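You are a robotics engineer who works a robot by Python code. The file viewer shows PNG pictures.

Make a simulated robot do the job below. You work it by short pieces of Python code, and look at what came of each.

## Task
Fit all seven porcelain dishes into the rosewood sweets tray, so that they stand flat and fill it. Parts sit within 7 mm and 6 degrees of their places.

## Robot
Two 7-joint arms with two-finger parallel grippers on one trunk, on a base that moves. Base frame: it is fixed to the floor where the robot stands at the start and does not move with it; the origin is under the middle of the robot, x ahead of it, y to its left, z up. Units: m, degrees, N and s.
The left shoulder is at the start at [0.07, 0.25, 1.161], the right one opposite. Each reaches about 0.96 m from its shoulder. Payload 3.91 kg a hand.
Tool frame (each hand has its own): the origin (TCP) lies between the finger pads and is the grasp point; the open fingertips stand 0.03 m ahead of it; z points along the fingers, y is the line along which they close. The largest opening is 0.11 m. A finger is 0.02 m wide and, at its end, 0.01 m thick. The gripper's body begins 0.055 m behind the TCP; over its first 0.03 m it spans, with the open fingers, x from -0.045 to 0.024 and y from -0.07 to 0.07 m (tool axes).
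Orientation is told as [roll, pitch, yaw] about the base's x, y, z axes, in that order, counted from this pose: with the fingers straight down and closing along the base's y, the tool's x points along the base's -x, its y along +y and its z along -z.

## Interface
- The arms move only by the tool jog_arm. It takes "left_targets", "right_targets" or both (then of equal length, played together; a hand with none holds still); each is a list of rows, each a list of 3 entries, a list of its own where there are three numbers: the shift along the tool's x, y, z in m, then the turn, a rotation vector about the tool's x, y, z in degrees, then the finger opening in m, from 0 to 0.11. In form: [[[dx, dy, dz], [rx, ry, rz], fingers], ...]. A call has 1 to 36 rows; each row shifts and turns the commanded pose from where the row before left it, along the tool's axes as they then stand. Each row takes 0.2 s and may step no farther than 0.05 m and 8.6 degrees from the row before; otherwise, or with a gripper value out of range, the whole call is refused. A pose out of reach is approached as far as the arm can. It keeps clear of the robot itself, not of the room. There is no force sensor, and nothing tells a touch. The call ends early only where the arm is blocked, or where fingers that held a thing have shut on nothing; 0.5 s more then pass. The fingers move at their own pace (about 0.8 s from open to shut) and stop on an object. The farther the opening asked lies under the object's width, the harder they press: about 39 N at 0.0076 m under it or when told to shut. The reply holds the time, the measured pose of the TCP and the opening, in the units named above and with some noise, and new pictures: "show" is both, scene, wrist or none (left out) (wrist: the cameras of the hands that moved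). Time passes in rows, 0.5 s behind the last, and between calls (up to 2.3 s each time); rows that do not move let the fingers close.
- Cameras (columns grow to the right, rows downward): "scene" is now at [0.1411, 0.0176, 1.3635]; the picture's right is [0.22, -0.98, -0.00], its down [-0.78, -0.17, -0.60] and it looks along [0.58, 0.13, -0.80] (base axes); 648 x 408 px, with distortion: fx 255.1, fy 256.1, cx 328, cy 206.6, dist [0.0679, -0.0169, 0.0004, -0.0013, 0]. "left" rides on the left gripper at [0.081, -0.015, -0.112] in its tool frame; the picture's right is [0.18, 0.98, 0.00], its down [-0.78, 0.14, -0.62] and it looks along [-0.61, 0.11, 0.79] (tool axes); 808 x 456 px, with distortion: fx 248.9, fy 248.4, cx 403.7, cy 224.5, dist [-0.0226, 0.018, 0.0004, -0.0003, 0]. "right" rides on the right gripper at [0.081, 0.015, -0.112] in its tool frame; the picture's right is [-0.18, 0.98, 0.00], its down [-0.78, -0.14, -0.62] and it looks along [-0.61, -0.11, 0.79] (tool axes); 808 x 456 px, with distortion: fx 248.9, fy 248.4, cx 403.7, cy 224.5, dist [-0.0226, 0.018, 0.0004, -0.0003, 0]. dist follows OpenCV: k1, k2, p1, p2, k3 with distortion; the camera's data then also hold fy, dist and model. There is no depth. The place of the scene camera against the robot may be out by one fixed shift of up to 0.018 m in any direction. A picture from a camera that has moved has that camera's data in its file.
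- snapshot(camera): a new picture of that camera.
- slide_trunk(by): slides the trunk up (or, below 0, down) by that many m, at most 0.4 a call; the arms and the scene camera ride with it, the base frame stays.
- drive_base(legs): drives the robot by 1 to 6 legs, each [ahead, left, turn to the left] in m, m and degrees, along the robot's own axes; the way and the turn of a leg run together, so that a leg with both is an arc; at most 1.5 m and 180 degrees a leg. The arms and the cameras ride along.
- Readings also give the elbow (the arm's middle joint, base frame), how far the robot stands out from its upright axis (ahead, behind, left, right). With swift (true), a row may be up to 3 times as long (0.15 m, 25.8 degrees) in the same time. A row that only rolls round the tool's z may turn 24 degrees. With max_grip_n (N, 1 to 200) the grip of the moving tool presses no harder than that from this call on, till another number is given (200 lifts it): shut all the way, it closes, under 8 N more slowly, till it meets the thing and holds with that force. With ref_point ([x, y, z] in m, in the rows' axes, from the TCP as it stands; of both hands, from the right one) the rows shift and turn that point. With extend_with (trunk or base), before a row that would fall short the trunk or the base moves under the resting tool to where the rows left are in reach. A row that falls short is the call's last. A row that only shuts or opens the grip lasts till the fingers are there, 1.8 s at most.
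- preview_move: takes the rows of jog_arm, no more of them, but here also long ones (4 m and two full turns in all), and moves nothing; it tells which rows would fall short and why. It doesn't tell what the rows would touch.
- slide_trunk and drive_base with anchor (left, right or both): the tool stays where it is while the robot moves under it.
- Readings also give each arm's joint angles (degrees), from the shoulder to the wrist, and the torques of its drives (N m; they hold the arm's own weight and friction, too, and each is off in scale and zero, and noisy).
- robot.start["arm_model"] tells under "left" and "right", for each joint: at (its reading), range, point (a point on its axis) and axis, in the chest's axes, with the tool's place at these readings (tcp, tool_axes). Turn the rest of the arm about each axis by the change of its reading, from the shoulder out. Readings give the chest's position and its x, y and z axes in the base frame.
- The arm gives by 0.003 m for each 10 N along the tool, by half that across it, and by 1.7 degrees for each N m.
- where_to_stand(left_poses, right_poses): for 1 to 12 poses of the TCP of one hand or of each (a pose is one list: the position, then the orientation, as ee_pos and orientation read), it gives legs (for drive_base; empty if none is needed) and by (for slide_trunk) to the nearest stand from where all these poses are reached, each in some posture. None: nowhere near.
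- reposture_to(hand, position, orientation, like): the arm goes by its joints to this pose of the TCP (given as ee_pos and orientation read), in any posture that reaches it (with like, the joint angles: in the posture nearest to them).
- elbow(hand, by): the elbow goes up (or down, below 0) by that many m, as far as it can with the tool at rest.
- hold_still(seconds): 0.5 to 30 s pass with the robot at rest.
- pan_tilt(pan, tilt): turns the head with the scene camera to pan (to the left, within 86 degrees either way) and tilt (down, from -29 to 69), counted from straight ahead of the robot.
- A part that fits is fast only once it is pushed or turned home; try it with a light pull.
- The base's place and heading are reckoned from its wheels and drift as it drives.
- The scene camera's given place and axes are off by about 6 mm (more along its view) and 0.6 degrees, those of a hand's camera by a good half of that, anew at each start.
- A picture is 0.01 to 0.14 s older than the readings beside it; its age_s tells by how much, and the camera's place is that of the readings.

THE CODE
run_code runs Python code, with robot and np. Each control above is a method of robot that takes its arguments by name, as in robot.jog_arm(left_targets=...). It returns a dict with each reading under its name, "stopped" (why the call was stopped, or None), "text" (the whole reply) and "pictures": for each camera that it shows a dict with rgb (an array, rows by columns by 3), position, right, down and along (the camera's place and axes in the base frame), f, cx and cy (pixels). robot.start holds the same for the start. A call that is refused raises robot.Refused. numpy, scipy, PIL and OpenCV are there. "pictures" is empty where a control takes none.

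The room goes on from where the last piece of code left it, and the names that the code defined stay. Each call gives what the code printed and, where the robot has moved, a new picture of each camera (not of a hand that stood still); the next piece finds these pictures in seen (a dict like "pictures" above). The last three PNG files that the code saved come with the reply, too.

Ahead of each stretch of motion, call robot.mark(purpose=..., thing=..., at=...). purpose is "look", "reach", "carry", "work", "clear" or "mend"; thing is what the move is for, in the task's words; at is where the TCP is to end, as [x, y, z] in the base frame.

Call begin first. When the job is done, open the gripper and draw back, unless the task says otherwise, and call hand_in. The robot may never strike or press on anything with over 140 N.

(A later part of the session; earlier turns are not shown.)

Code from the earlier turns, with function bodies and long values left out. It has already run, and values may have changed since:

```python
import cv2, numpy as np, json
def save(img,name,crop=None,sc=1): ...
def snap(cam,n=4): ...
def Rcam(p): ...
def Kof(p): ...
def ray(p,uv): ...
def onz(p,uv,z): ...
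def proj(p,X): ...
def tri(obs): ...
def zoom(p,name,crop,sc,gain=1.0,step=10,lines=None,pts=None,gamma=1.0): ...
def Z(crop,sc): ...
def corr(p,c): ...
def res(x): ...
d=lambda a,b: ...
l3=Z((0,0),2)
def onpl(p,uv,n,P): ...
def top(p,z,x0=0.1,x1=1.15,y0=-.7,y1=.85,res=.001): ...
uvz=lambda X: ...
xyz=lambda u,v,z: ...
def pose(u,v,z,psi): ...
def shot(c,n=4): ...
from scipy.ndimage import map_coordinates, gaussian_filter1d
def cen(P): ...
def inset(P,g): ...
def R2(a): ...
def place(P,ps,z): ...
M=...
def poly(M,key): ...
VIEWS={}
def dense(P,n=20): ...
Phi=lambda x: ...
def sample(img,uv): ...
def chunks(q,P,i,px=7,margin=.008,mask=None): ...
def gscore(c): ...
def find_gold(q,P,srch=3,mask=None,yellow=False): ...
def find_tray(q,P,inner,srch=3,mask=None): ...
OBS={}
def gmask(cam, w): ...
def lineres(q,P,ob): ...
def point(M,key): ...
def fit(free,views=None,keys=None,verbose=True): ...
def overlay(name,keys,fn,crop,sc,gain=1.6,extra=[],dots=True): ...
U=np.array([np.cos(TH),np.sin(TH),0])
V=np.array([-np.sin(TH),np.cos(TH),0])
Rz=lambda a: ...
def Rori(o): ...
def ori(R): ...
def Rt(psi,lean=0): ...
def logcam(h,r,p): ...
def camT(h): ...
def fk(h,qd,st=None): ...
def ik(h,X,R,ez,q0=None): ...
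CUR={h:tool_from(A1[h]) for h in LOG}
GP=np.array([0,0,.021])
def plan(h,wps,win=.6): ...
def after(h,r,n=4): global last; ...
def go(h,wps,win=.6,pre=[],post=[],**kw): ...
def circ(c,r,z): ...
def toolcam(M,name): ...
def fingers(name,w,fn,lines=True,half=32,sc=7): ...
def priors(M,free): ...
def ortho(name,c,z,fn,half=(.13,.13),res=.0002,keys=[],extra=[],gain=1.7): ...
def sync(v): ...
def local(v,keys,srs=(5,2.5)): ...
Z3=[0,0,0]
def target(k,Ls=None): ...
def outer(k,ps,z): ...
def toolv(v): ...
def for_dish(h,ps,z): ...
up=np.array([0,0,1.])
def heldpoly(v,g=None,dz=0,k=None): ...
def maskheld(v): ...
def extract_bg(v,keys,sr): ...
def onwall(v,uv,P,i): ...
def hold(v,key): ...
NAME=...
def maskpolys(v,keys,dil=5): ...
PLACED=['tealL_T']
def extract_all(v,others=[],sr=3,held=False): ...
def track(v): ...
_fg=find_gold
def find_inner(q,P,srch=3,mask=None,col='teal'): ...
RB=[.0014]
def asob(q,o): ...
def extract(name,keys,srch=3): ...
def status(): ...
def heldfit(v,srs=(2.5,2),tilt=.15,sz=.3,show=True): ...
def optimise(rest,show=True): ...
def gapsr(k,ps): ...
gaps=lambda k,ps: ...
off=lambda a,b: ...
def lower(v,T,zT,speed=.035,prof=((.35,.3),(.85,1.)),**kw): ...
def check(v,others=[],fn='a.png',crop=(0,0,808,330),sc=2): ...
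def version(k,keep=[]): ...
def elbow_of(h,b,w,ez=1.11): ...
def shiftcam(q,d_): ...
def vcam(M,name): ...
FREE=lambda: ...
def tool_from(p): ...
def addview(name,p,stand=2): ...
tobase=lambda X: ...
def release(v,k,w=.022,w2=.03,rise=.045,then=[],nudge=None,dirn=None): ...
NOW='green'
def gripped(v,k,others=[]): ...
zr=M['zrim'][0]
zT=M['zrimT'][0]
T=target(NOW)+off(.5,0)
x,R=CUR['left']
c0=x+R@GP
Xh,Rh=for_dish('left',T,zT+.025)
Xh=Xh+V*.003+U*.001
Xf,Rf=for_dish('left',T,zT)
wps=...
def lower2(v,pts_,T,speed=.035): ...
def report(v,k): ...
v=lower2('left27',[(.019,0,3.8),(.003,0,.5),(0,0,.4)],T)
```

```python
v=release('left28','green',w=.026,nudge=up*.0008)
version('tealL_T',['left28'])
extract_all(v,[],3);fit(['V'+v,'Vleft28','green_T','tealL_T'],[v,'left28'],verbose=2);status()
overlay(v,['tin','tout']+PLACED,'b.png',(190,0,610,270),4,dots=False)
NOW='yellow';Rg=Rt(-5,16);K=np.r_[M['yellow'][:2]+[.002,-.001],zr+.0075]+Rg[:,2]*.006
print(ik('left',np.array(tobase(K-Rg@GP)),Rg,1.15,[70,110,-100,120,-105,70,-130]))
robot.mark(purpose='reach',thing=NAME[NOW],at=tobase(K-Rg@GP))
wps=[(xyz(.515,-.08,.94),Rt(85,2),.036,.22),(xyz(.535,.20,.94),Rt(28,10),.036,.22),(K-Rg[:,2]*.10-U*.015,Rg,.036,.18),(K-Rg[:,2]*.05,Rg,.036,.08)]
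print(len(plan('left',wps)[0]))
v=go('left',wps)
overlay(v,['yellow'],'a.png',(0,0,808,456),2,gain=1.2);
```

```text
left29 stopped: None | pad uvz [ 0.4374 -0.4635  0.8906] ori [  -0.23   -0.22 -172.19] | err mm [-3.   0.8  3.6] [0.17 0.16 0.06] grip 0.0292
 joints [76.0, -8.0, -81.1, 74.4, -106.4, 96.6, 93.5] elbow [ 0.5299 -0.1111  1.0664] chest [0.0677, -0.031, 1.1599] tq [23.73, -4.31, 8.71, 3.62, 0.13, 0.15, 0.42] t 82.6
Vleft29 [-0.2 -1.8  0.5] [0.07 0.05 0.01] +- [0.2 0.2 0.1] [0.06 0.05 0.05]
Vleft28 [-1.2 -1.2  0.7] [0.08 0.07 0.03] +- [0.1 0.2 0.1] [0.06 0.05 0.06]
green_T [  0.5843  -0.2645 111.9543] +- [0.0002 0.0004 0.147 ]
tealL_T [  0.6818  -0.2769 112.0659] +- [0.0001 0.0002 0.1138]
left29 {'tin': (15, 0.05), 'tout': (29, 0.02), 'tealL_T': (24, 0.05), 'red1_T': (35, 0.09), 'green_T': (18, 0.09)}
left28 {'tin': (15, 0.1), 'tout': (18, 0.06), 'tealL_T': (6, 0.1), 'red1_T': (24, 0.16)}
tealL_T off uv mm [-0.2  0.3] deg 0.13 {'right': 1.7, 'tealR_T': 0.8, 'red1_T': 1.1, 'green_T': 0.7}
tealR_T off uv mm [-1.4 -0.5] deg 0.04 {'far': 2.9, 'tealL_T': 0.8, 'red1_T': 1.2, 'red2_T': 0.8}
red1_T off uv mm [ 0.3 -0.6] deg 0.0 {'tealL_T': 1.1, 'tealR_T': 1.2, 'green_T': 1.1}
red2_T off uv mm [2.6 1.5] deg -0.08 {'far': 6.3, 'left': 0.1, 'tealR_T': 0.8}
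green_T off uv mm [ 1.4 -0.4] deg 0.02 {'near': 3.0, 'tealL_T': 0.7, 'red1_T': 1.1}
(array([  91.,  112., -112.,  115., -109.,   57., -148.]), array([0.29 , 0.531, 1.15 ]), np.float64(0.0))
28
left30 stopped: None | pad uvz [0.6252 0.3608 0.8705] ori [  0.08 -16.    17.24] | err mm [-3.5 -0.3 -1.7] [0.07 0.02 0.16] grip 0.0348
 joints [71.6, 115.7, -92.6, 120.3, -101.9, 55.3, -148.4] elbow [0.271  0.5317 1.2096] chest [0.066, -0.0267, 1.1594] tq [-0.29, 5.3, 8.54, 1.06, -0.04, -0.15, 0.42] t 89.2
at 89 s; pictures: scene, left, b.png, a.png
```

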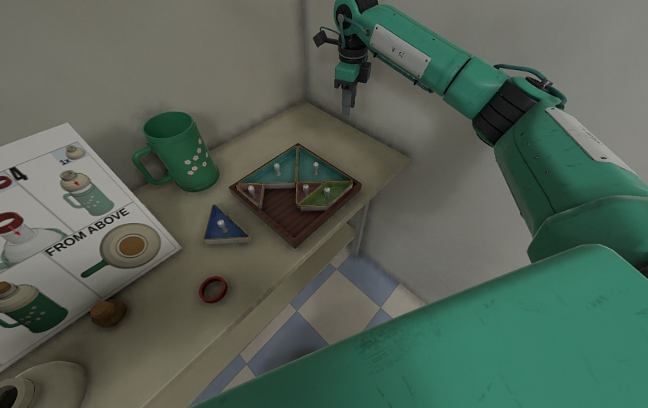

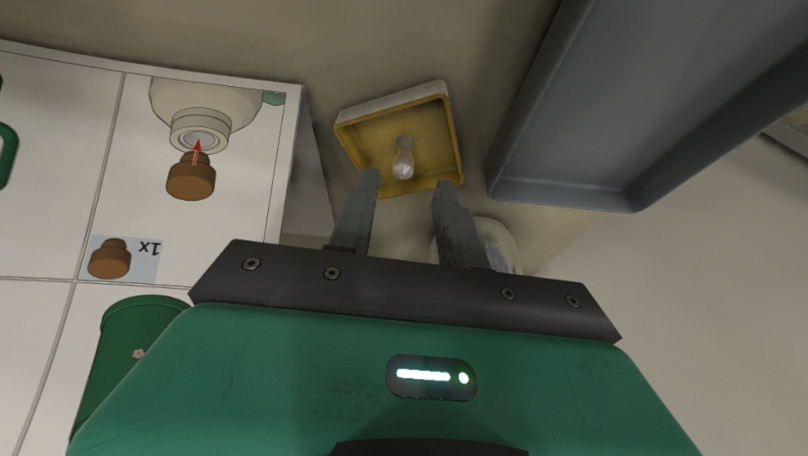

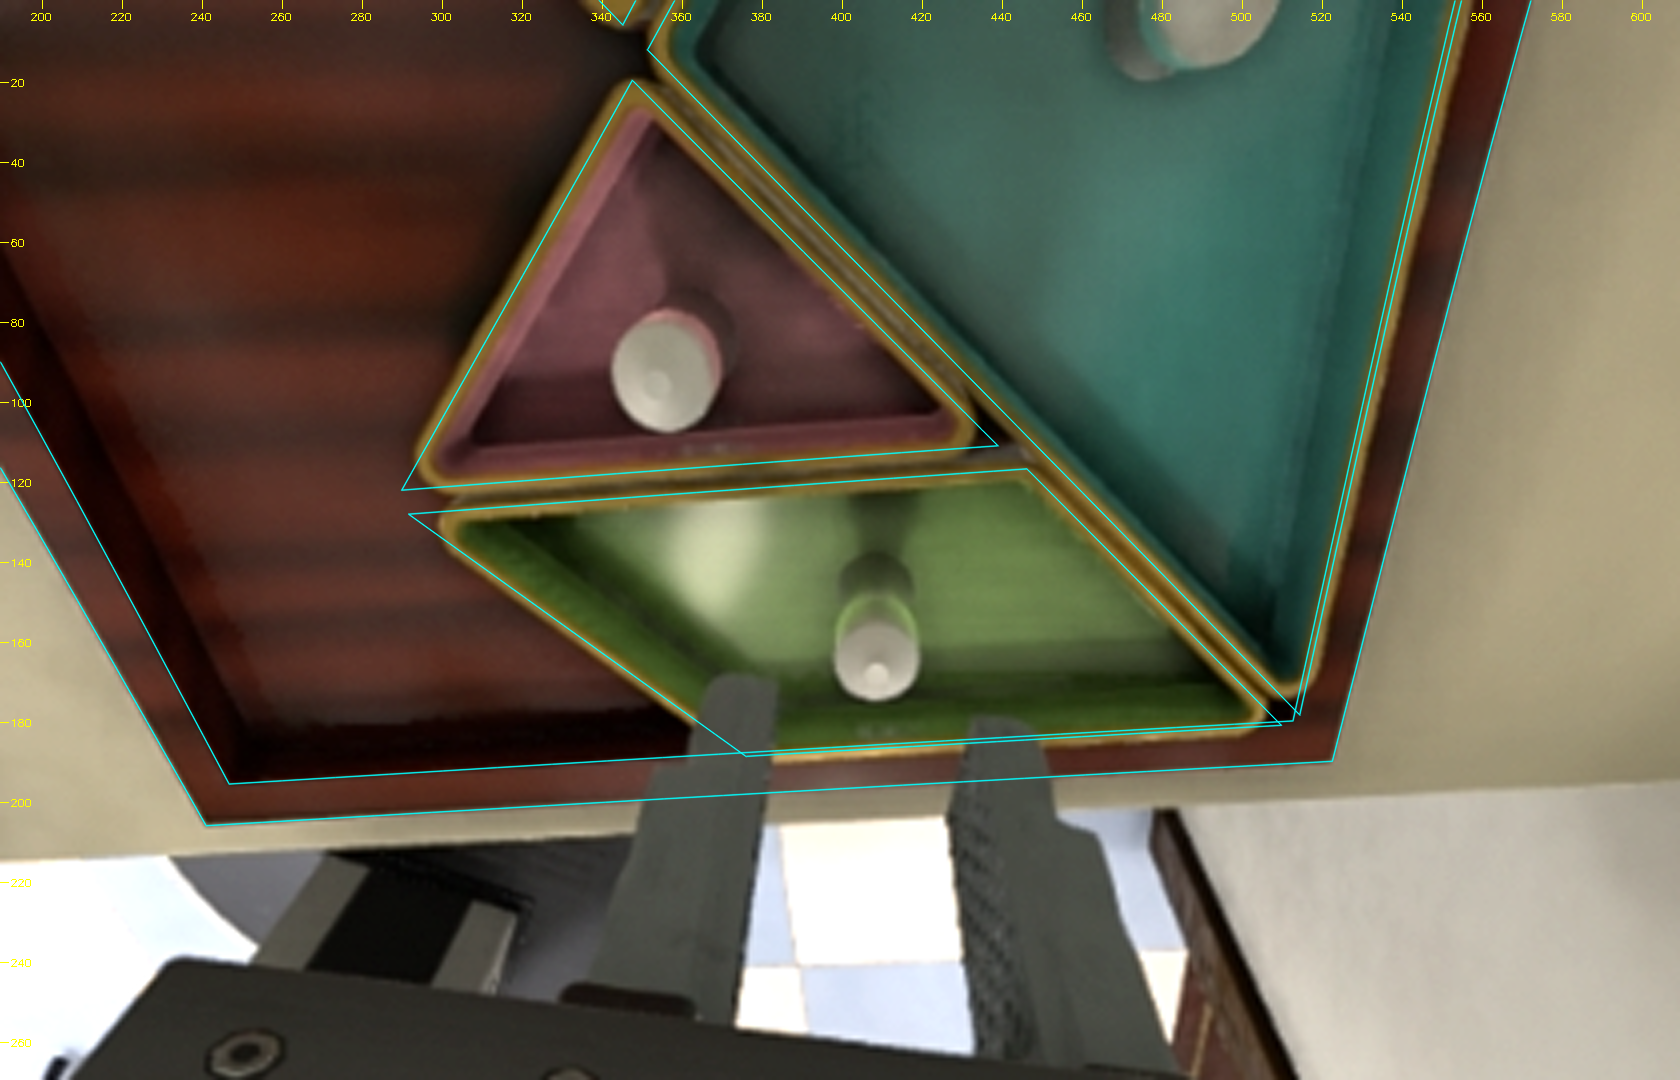

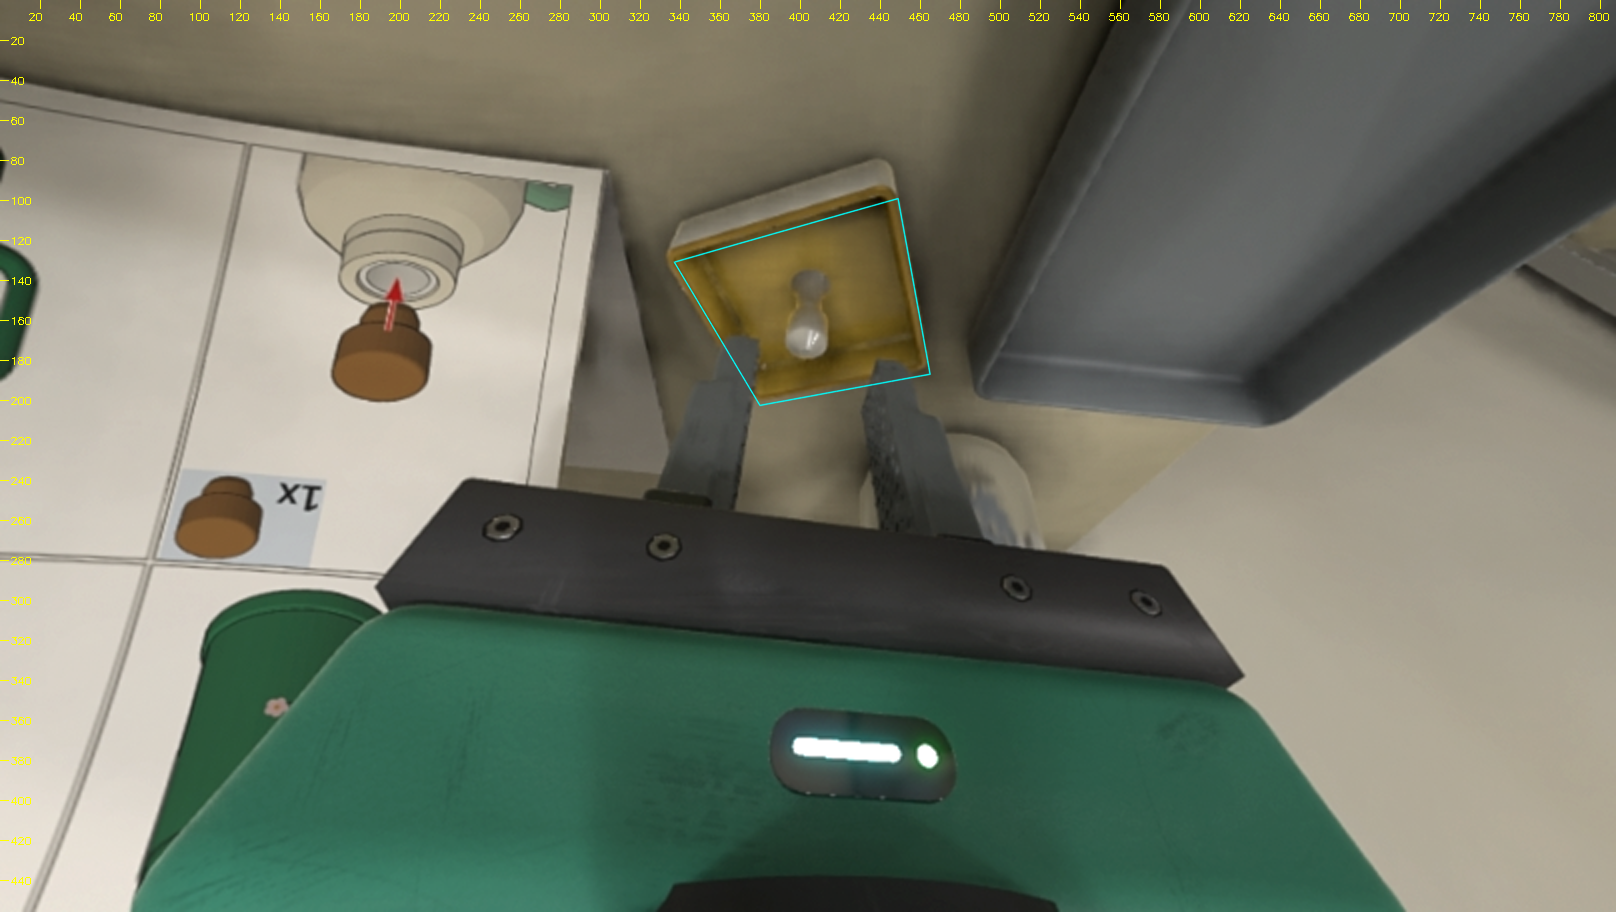

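```python
_fg0=_fg
def _fg(q,P,srch=3,mask=None,yellow=False):
    if not yellow: return _fg0(q,P,srch,mask)
    out=[];nz=np.cross(P[1]-P[0],P[2]-P[1]);nz/=np.linalg.norm(nz)
    for i in range(len(P)):
        for u,nn,k,X,nin in chunks(q,P,i,px=5,mask=mask,margin=.005):
            kz=(proj(q,X+nz*.001)[0]-u[6])@nn*1000;hw=RB[0]*np.hypot(k,kz)
            t=np.arange(-srch-3,srch+3.01,.25)-hw;pr=sample(q['rgb'],u[:,None,:]+t[None,:,None]*nn).mean(0)
            dg=gaussian_filter1d(.75*pr[:,0]-pr[:,2],2,order=1)*4;dg[np.abs(t+hw)>srch]=-99;j=np.argmax(dg)
            if dg[j]<5 or dg[j-1]<-90 or dg[j+1]<-90: continue
            out.append((i,u[6]+nn*(t[j]+.125*(dg[j-1]-dg[j+1])/(dg[j-1]-2*dg[j]+dg[j+1])+hw)))
    return out
M['yellow_B']=M['yellow']+off(-3,-1.5)
for sr in(5,3,2):
    extract('left30',['yellow_B'],sr);fit(['yellow_B','Vleft30'],['left30'],verbose=2*(sr==2))
print(uvz(np.r_[M['yellow_B'][:2],0]),track('left30'))
q=vcam(M,'left30');BLc=onz(q,l3(608,170),.803);nc=-U*.868+up*.497
print('card',uvz(BLc),uvz(onpl(q,l3(562,480),nc,BLc)))
K=np.r_[M['yellow_B'][:2],zr+.009]+Rg[:,2]*.006
for P in [(-.045,-.065,-.055),(-.045,-.065,-.085),(-.055,-.05,-.12)]:
    X=K+Rg@(np.array(P)-GP);print(uvz(X),'from card plane',((X-BLc)@nc).round(3))
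overlay('left30',['yellow_B'],'a.png',(310,60,500,220),7,gain=1.5);
```

```text
yellow_B [ 0.4562  0.5713 45.3797] +- [0.0008 0.0009 0.2288]
Vleft30 [-0.1  1.9 -1.4] [-0.06 -0.01 -0.01] +- [0.8 0.6 0.7] [0.08 0.08 0.08]
left30 {'yellow_B': (34, 0.09)}
[0.6376 0.3577 0.    ] [-3.4 -0.3  0.7]
card [0.6006 0.2852 0.803 ] [0.6533 0.2846 0.8951]
[0.6558 0.2909 0.9112] from card plane 0.006
[0.6476 0.2916 0.94  ] from card plane 0.027
[0.6489 0.3066 0.9764] from card plane 0.044
at 89 s; pictures: a.png
```

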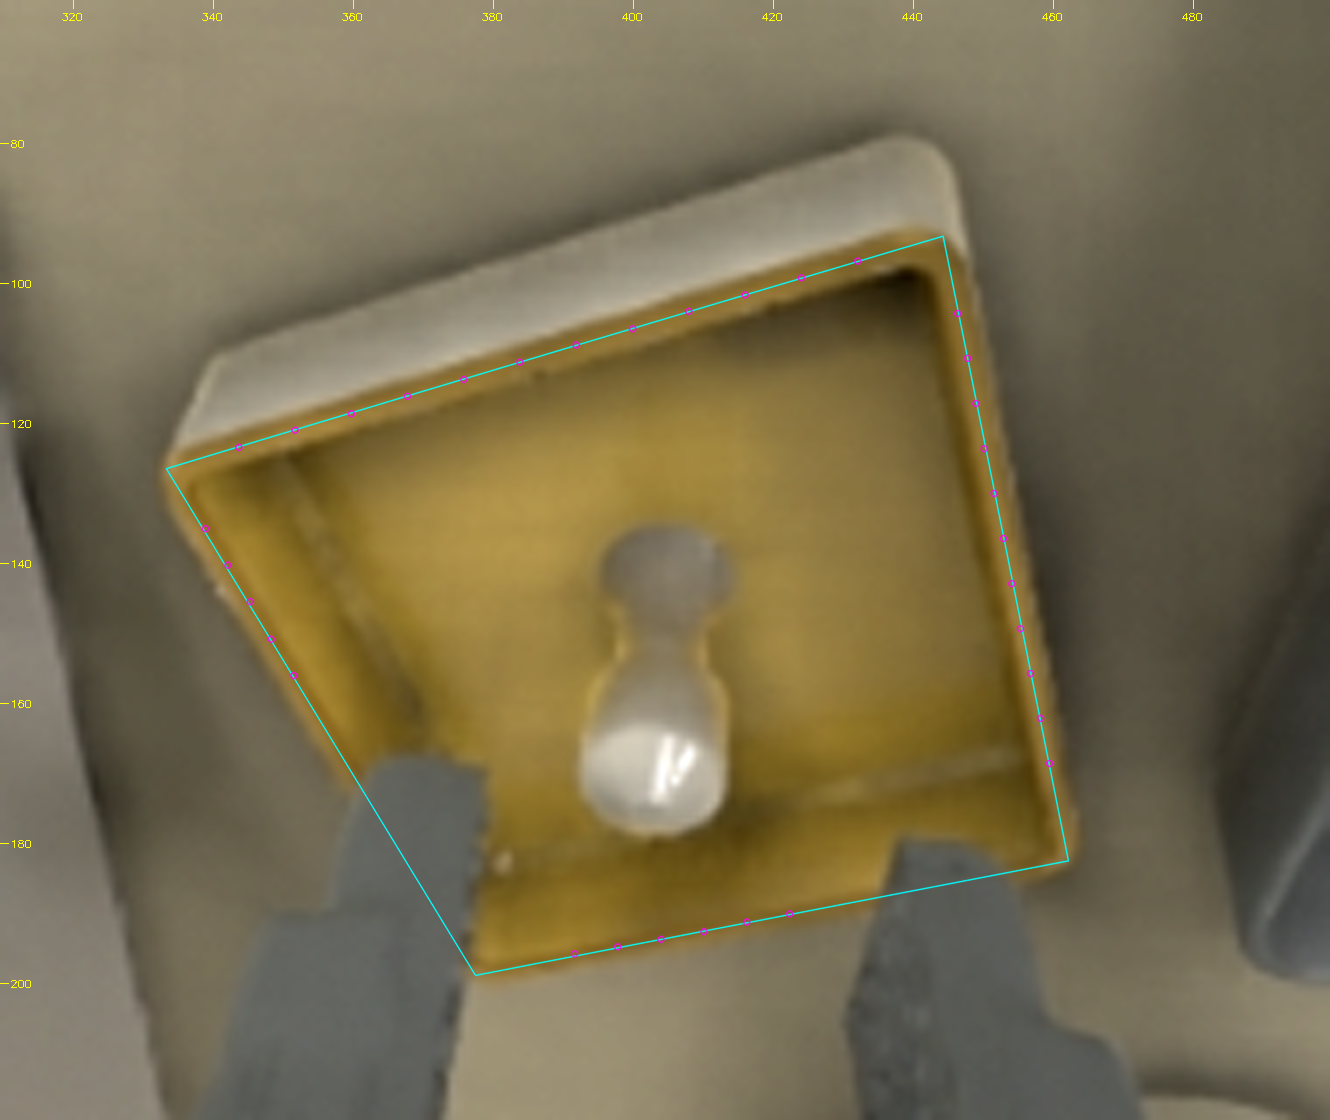

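```python
Rg=Rt(-5,19);K=np.r_[M['yellow_B'][:2],zr+.009]+Rg[:,2]*.005
v=go('left',[(K+[.003,0,-.001],Rg,.03,.06)],post=[[Z3,Z3,0.0]])
M['yellow_G']=M['yellow_B'].copy();gripped(v,NOW);print(track(v))
overlay(v,[],'a.png',(230,40,600,280),4,extra=[heldpoly(v)],gain=1.4)
PL=optimise(['yellow','blue'])
```

```text
left31 stopped: None | pad uvz [0.6391 0.3572 0.8262] ori [ -0.05 -19.12  17.18] | err mm [-3.  -0.4  0.5] [-0.01 -0.13  0.06] grip 0.0139
 joints [72.0, 111.9, -100.4, 117.9, -110.0, 46.7, -143.0] elbow [0.2948 0.5291 1.1988] chest [0.0664, -0.0274, 1.1612] tq [0.85, 5.38, 8.16, 1.59, -0.11, -0.31, 0.43] t 91.3
yellow_G [ 0.4563  0.571  45.2827] +- [0.0008 0.0008 0.1847]
Vleft31 [ 0.  -0.3  0.2] [0.01 0.01 0.01] +- [0.8 0.5 0.7] [0.08 0.08 0.08]
left31 {'yellow_G': (32, 0.1)}
held [ 0.0026 -0.      0.0237]
held change mm/deg [ 0.    0.01  0.01  0.04 -0.02 -0.02] [ 8  0 12 12] rms 0.13 | dish [0.4563 0.571  0.8225] yaw 45.29 tilt uv [-0.01  0.04]
[-3.  -0.4  0.1]
plan yellow [0.7 0.8] {'left': 2.9, 'tealL_T': 3.4, 'tealR_T': 1.7, 'red1_T': 3.5, 'red2_T': 4.0, 'blue_T': 1.8}
plan blue [ 0.3 -0.3] {'near': 1.9, 'left': 1.9, 'green_T': 3.1, 'yellow_T': 1.8}
at 91 s; pictures: scene, left, a.png
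```

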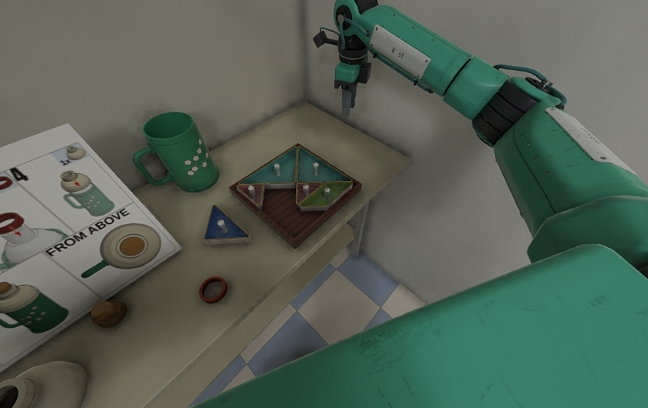

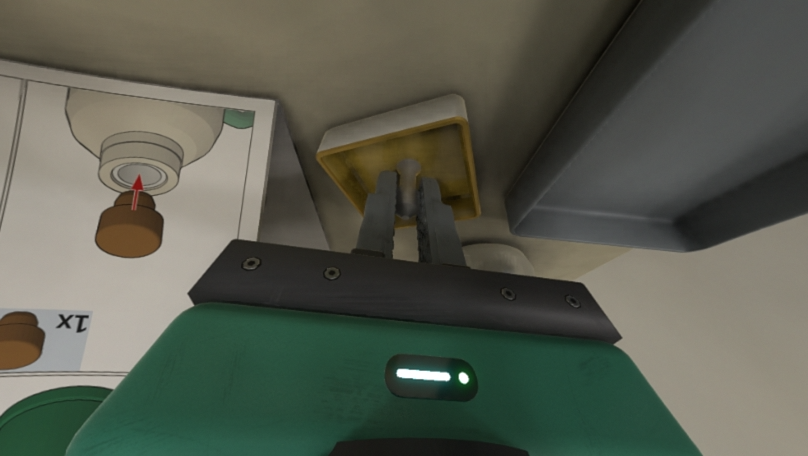

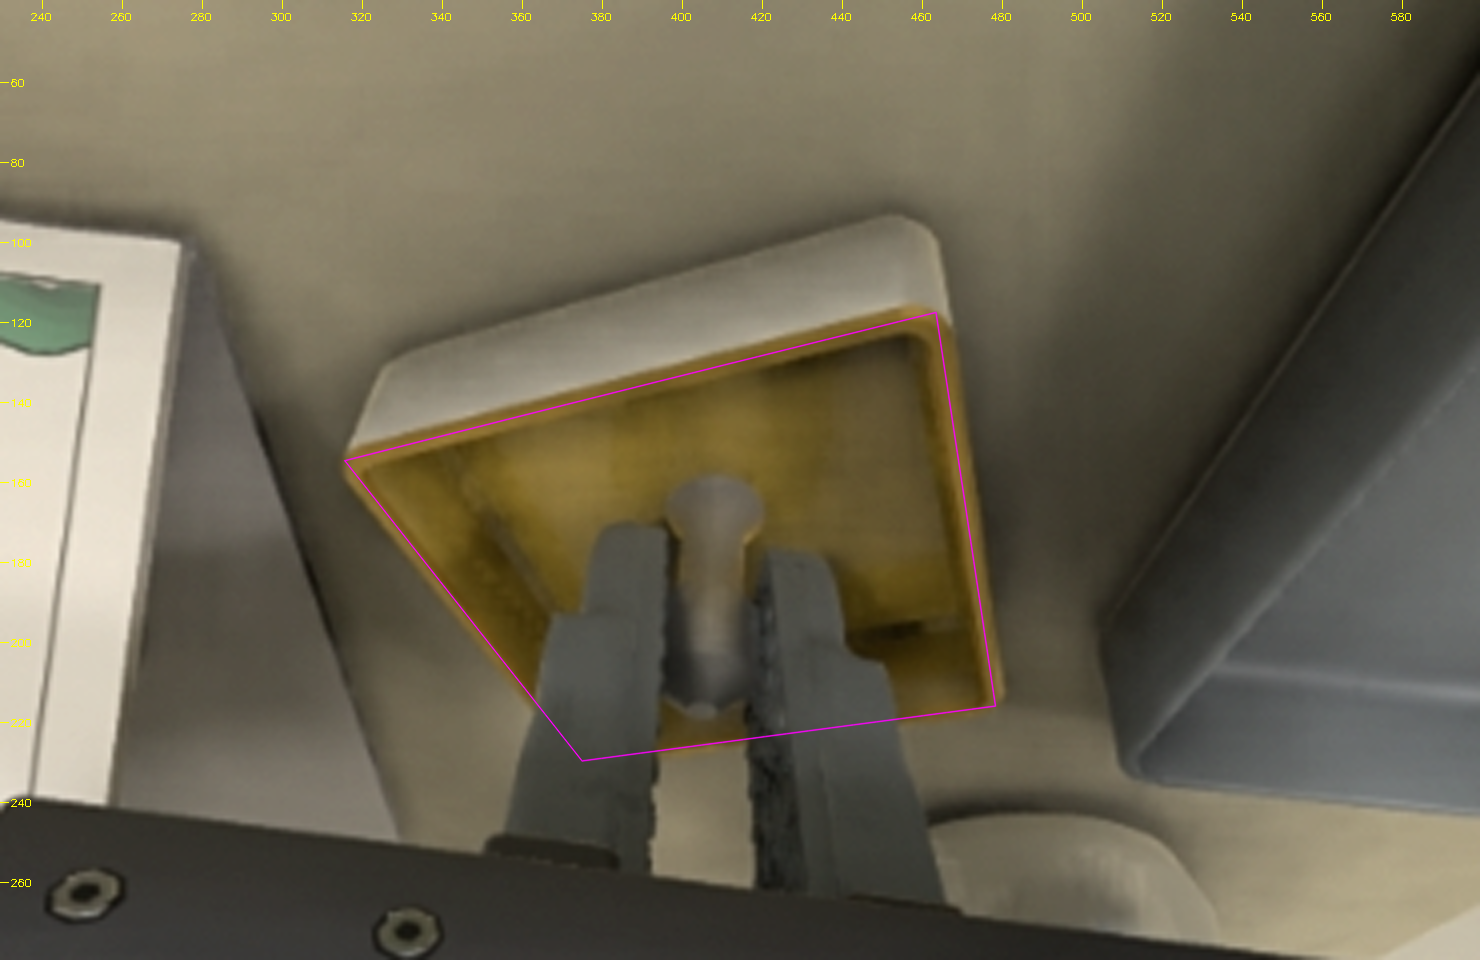

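```python
T=target(NOW)+off(1.2,.6);print(gaps(NOW,T));x,R=CUR['left'];c0=x+R@GP
Xh,Rh=for_dish('left',T,zT+.025);Xh=Xh+V*.0015-U*.0005
Xf,Rf=for_dish('left',T,zT)
robot.mark(purpose='carry',thing=NAME[NOW],at=tobase(Xf-Rf@GP))
wps=[(c0+up*.010,R,0,.045),(c0+up*.065-U*.015,R,0,.13),(xyz(.565,.335,.925),Rz(3)@R,0,.19),(xyz(.56,.0,.92),Rz(12)@R,0,.225),(Xh+up*.03,Rh,0,.225),(Xh,Rh,0,.07)]
pp=plan('left',wps)[2];print(len(pp),pp[[0,5,8,10,-1]])
v=go('left',wps)
ps=check(v,['blue'])
```

```text
{'left': 3.1, 'tealL_T': 3.6, 'tealR_T': 1.2, 'red1_T': 3.7, 'red2_T': 3.8}
26 [[ 0.642   0.3565  0.8282 -5.      0.    ]
 [ 0.5812  0.3373  0.916  -2.6984  0.    ]
 [ 0.5634  0.2249  0.9234  0.9566  0.    ]
 [ 0.5621  0.1382  0.9221  3.2883  0.    ]
 [ 0.5303 -0.3748  0.8661 16.7108  0.    ]]
left hand would fall short: row 10, 11, 12, 13 (row 10: joint 4 at its end (1 is at the shoulder); short by 0.012 m and 0.0 degrees; another posture of the arm reaches the last pose; with extend_with the robot looks for a place from which the rows are in reach)
Traceback (most recent call last):
  File "code60", line 9, in <module>
    ps=check(v,['blue'])
  File "code42", line 7, in check
    heldfit(v,show=False);extract_all(v,others,3,held=True);fit(['V'+v],[v],verbose=2)
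    ~~~~~~~^^^^^^^^^^^^^^
  File "code40", line 10, in heldfit
    h=VIEWS[v]['cam'];q=vcam(M,v);t0,R0_=HELD[h]=ANCH[h];x=np.zeros(6)
      ~~~~~^^^
KeyError: None
at 91 s; pictures: scene
```

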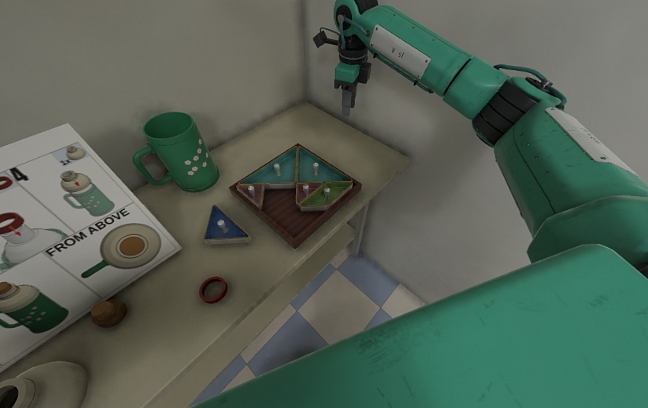

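```python
wps=[(c0+up*.010,R,0,.045),(c0+up*.09-U*.02,R,0,.13),(xyz(.583,.33,.96),Rz(5)@R,0,.19),(xyz(.582,.03,.958),Rz(18)@R,0,.225),(Xh+up*.03,Rh,0,.225),(Xh,Rh,0,.07)]
v=go('left',wps)
if v: ps=check(v,['blue'])
```

```text
left32 stopped: None | pad uvz [ 0.5289 -0.3734  0.8663] ori [ -0.19 -19.09  39.17] | err mm [-1.8  0.8  0.2] [-0.15 -0.12  0.3 ] grip 0.0139
 joints [83.8, 3.3, -96.0, 87.3, -111.1, 95.2, -50.7] elbow [ 0.5793 -0.05    1.1145] chest [0.0685, -0.0315, 1.1586] tq [24.88, -1.82, 9.65, 1.18, -0.16, 0.29, 0.4] t 97.8
Vleft32 [-0.   0.5  0.2] [ 0.04 -0.16  0.05] +- [0.1 0.1 0.1] [0.04 0.03 0.02]
left32 {'tin': (8, 0.11), 'tout': (8, 0.11), 'blue': (25, 0.33), 'tealL_T': (36, 0.2), 'tealR_T': (21, 0.09), 'red1_T': (36, 0.26), 'green_T': (15, 0.34)}
held change mm/deg [-0.1  -0.03  0.21  0.01  0.    0.01] [ 8  0 12 12] rms 0.24 | dish [ 0.6301 -0.148   0.863 ] yaw 67.05 tilt uv [-0.01  0.21]
off target uv mm [0.  3.3 0. ] deg 0.11 z-zrimT 0.0254
{'left': 0.5, 'tealL_T': 4.7, 'tealR_T': 3.9, 'red1_T': 4.7, 'red2_T': 2.7} [-1.3  0.8  0.5]
at 98 s; pictures: scene, left, a.png
```

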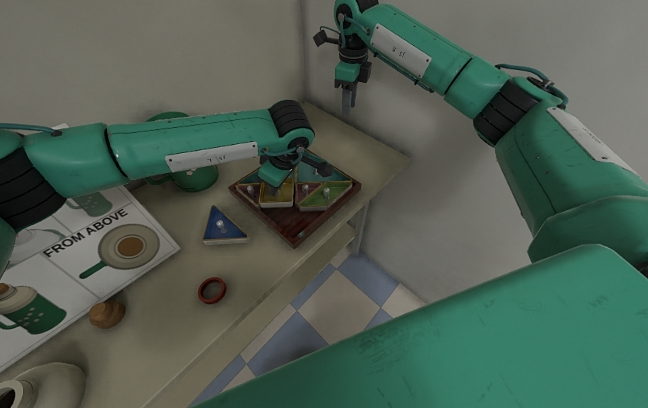

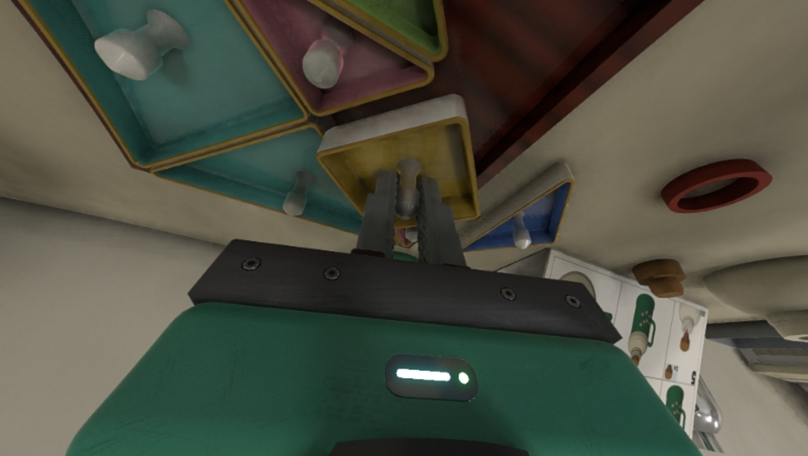

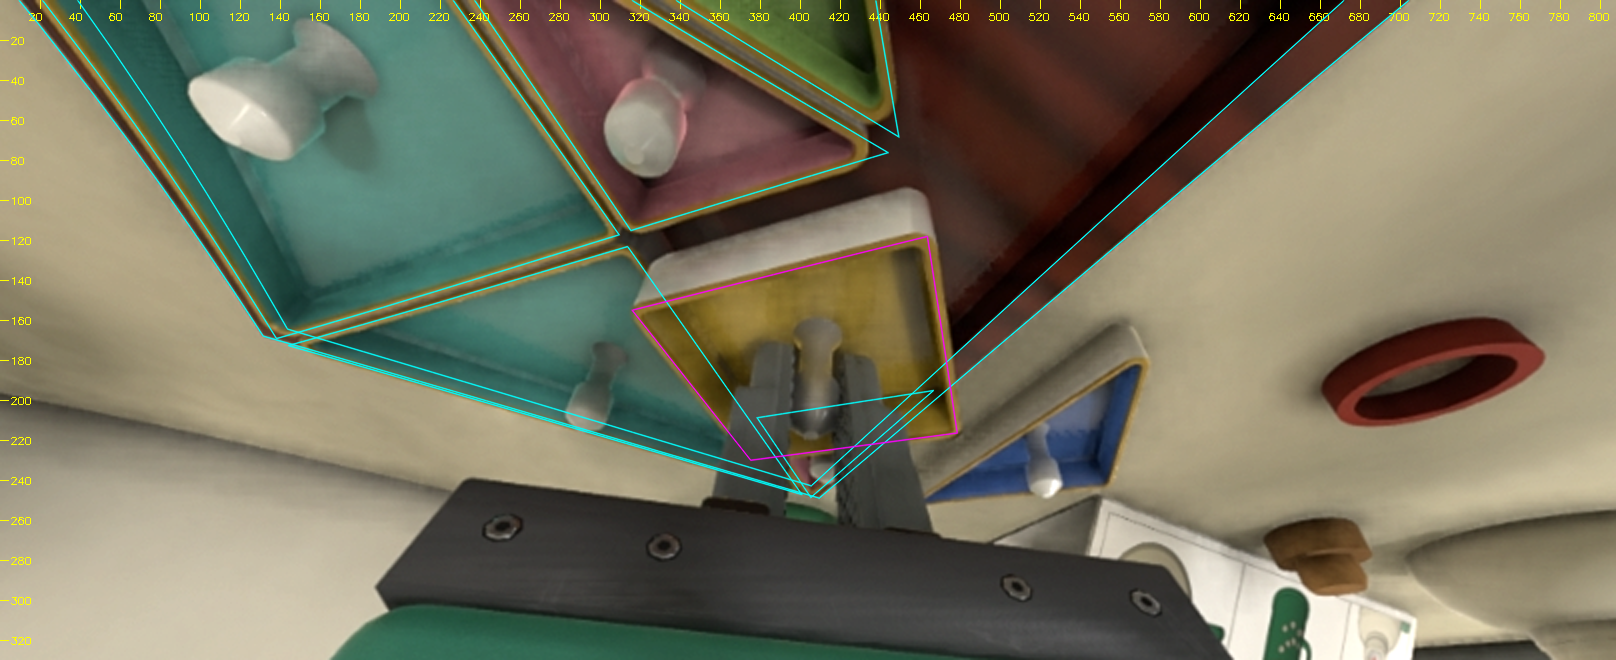

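```python
v=lower2('left32',[(.018,-1.2,.8),(.003,-.5,.3),(-.0002,-.5,.3)],T)
ps=check(v,['blue'],crop=(200,20,600,280),sc=4)
```

```text
left33 stopped: None | pad uvz [ 0.5295 -0.3759  0.8422] ori [ -0.21 -19.14  39.24] | err mm [-1.9  0.6  1.7] [-0.13 -0.16  0.47] grip 0.0139
 joints [82.1, 2.8, -97.6, 85.7, -112.7, 93.3, -50.8] elbow [ 0.5754 -0.0485  1.1022] chest [0.0685, -0.0315, 1.1586] tq [25.24, -3.2, 9.2, 1.35, -0.28, 0.27, 0.47] t 99.2
Vleft33 [0.2 0.4 1.1] [ 0.   -0.18  0.16] +- [0.1 0.1 0.1] [0.06 0.03 0.02]
left33 {'tin': (8, 0.07), 'tout': (9, 0.11), 'blue': (16, 0.56), 'tealL_T': (36, 0.2), 'tealR_T': (15, 0.18), 'red1_T': (23, 0.35), 'green_T': (14, 0.3)}
held change mm/deg [-0.02  0.23  0.16  0.02 -0.07 -0.01] [ 1  0 12 12] rms 0.44 | dish [ 0.6316 -0.1492  0.8385] yaw 67.06 tilt uv [-0.15  0.11]
off target uv mm [1.  1.6 0. ] deg 0.12 z-zrimT 0.0008
{'left': 2.2, 'tealL_T': 4.2, 'tealR_T': 2.0, 'red1_T': 4.2, 'red2_T': 3.2} [-1.   1.3  1.5]
at 99 s; pictures: scene, left, a.png
```

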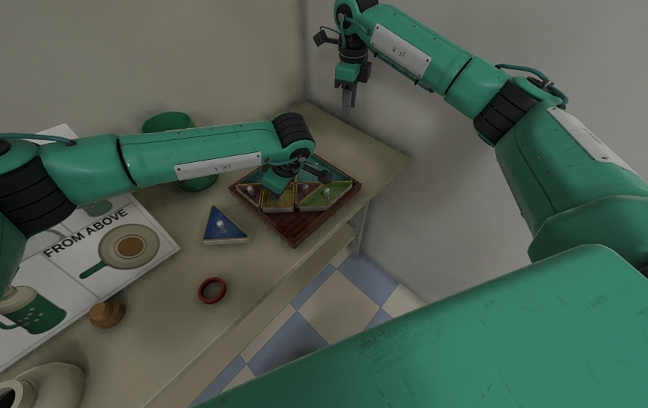

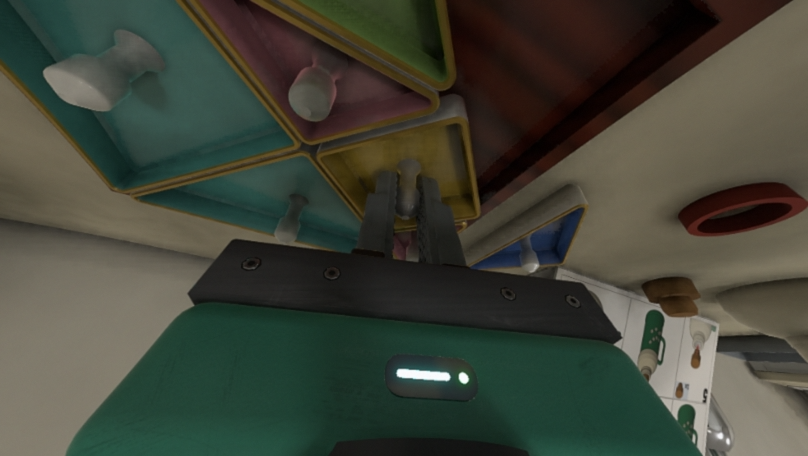

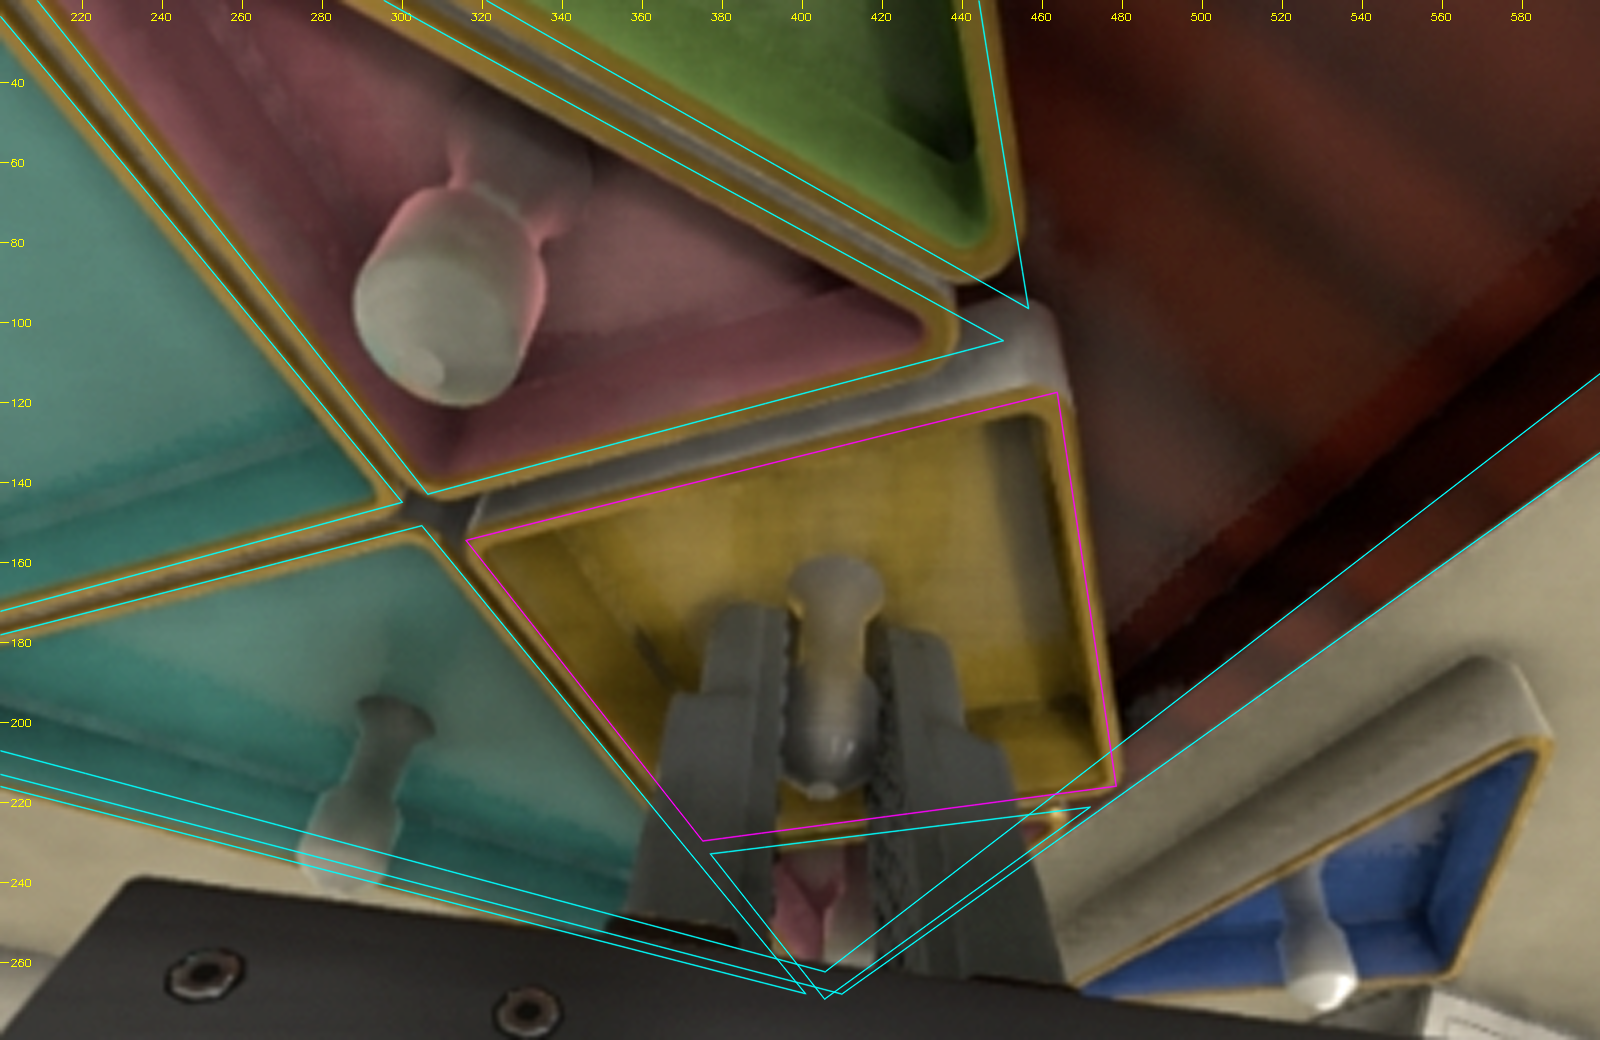

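```python
v=release('left33','yellow',w=.028,nudge=U*.0006-V*.0008-up*.0006)
extract_all(v,['blue'],3);OBS.pop((v,'yellow_T'),None);fit(['V'+v],[v],verbose=2);vy=v
overlay(v,PLACED,'b.png',(280,60,520,220),6,dots=False)
NOW='blue';Rg=Rt(68);K=np.r_[M['blue'][:2]+[.0015,-.0003],zr+.0045]
robot.mark(purpose='reach',thing=NAME[NOW],at=tobase(K-Rg@GP))
v=go('left',[(K+up*.062,Rg,.028,.18),(K,Rg,.028,.07)],post=[[Z3,Z3,0.0]])
extract_all(v,[],3);OBS.pop((v,'yellow_T'),None);gripped(v,NOW)
overlay(v,['tout']+PLACED,'a.png',(0,0,808,330),2,extra=[heldpoly(v)],dots=False);
```

```text
left34 stopped: None | pad uvz [ 0.5294 -0.3778  0.8865] ori [ -0.15 -19.01  39.19] | err mm [-2.1 -0.7  1.6] [-0.17 -0.03  0.44] grip 0.0279
 joints [85.5, 3.0, -95.0, 87.0, -109.5, 96.4, -51.3] elbow [ 0.5801 -0.0549  1.1258] chest [0.0684, -0.0315, 1.1586] tq [24.44, -2.68, 9.18, 1.13, -0.09, 0.18, 0.33] t 101.1
Vleft34 [0.4 0.8 0.4] [-0.05 -0.17  0.08] +- [0.1 0.1 0.1] [0.05 0.03 0.03]
left34 {'tin': (8, 0.16), 'tout': (9, 0.09), 'blue': (20, 0.39), 'tealL_T': (36, 0.17), 'tealR_T': (26, 0.09), 'red1_T': (35, 0.26), 'red2_T': (7, 0.14), 'green_T': (10, 0.55)}
left35 stopped: None | pad uvz [ 0.5665 -0.2273  0.8298] ori [ 0.04  0.28 90.2 ] | err mm [-1.6  1.7  2.8] [-0.28  0.04  0.1 ] grip 0.0138
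 joints [73.0, 29.9, -86.3, 103.3, -105.6, 88.4, -11.5] elbow [0.6147 0.1366 1.056 ] chest [0.0667, -0.0292, 1.1583] tq [22.67, -0.04, 9.27, 3.07, 0.09, 0.01, 0.35] t 104.6
blue_G [  0.6114   0.0013 112.7873] +- [0.0004 0.0002 0.1464]
Vleft35 [-0.8 -1.1  0.9] [ 0.04 -0.02 -0.02] +- [0.4 0.3 0.2] [0.08 0.07 0.08]
left35 {'tout': (2, 0.07), 'red2_T': (12, 0.07), 'blue_G': (25, 0.12)}
held [ 0.001  -0.0001  0.0269]
held change mm/deg [ 0.06 -0.05 -0.14  0.01  0.01  0.01] [ 6  8 12] rms 0.09 | dish [0.6114 0.0012 0.8226] yaw 112.77 tilt uv [-0.    0.01]
at 105 s; pictures: scene, left, b.png, a.png
```

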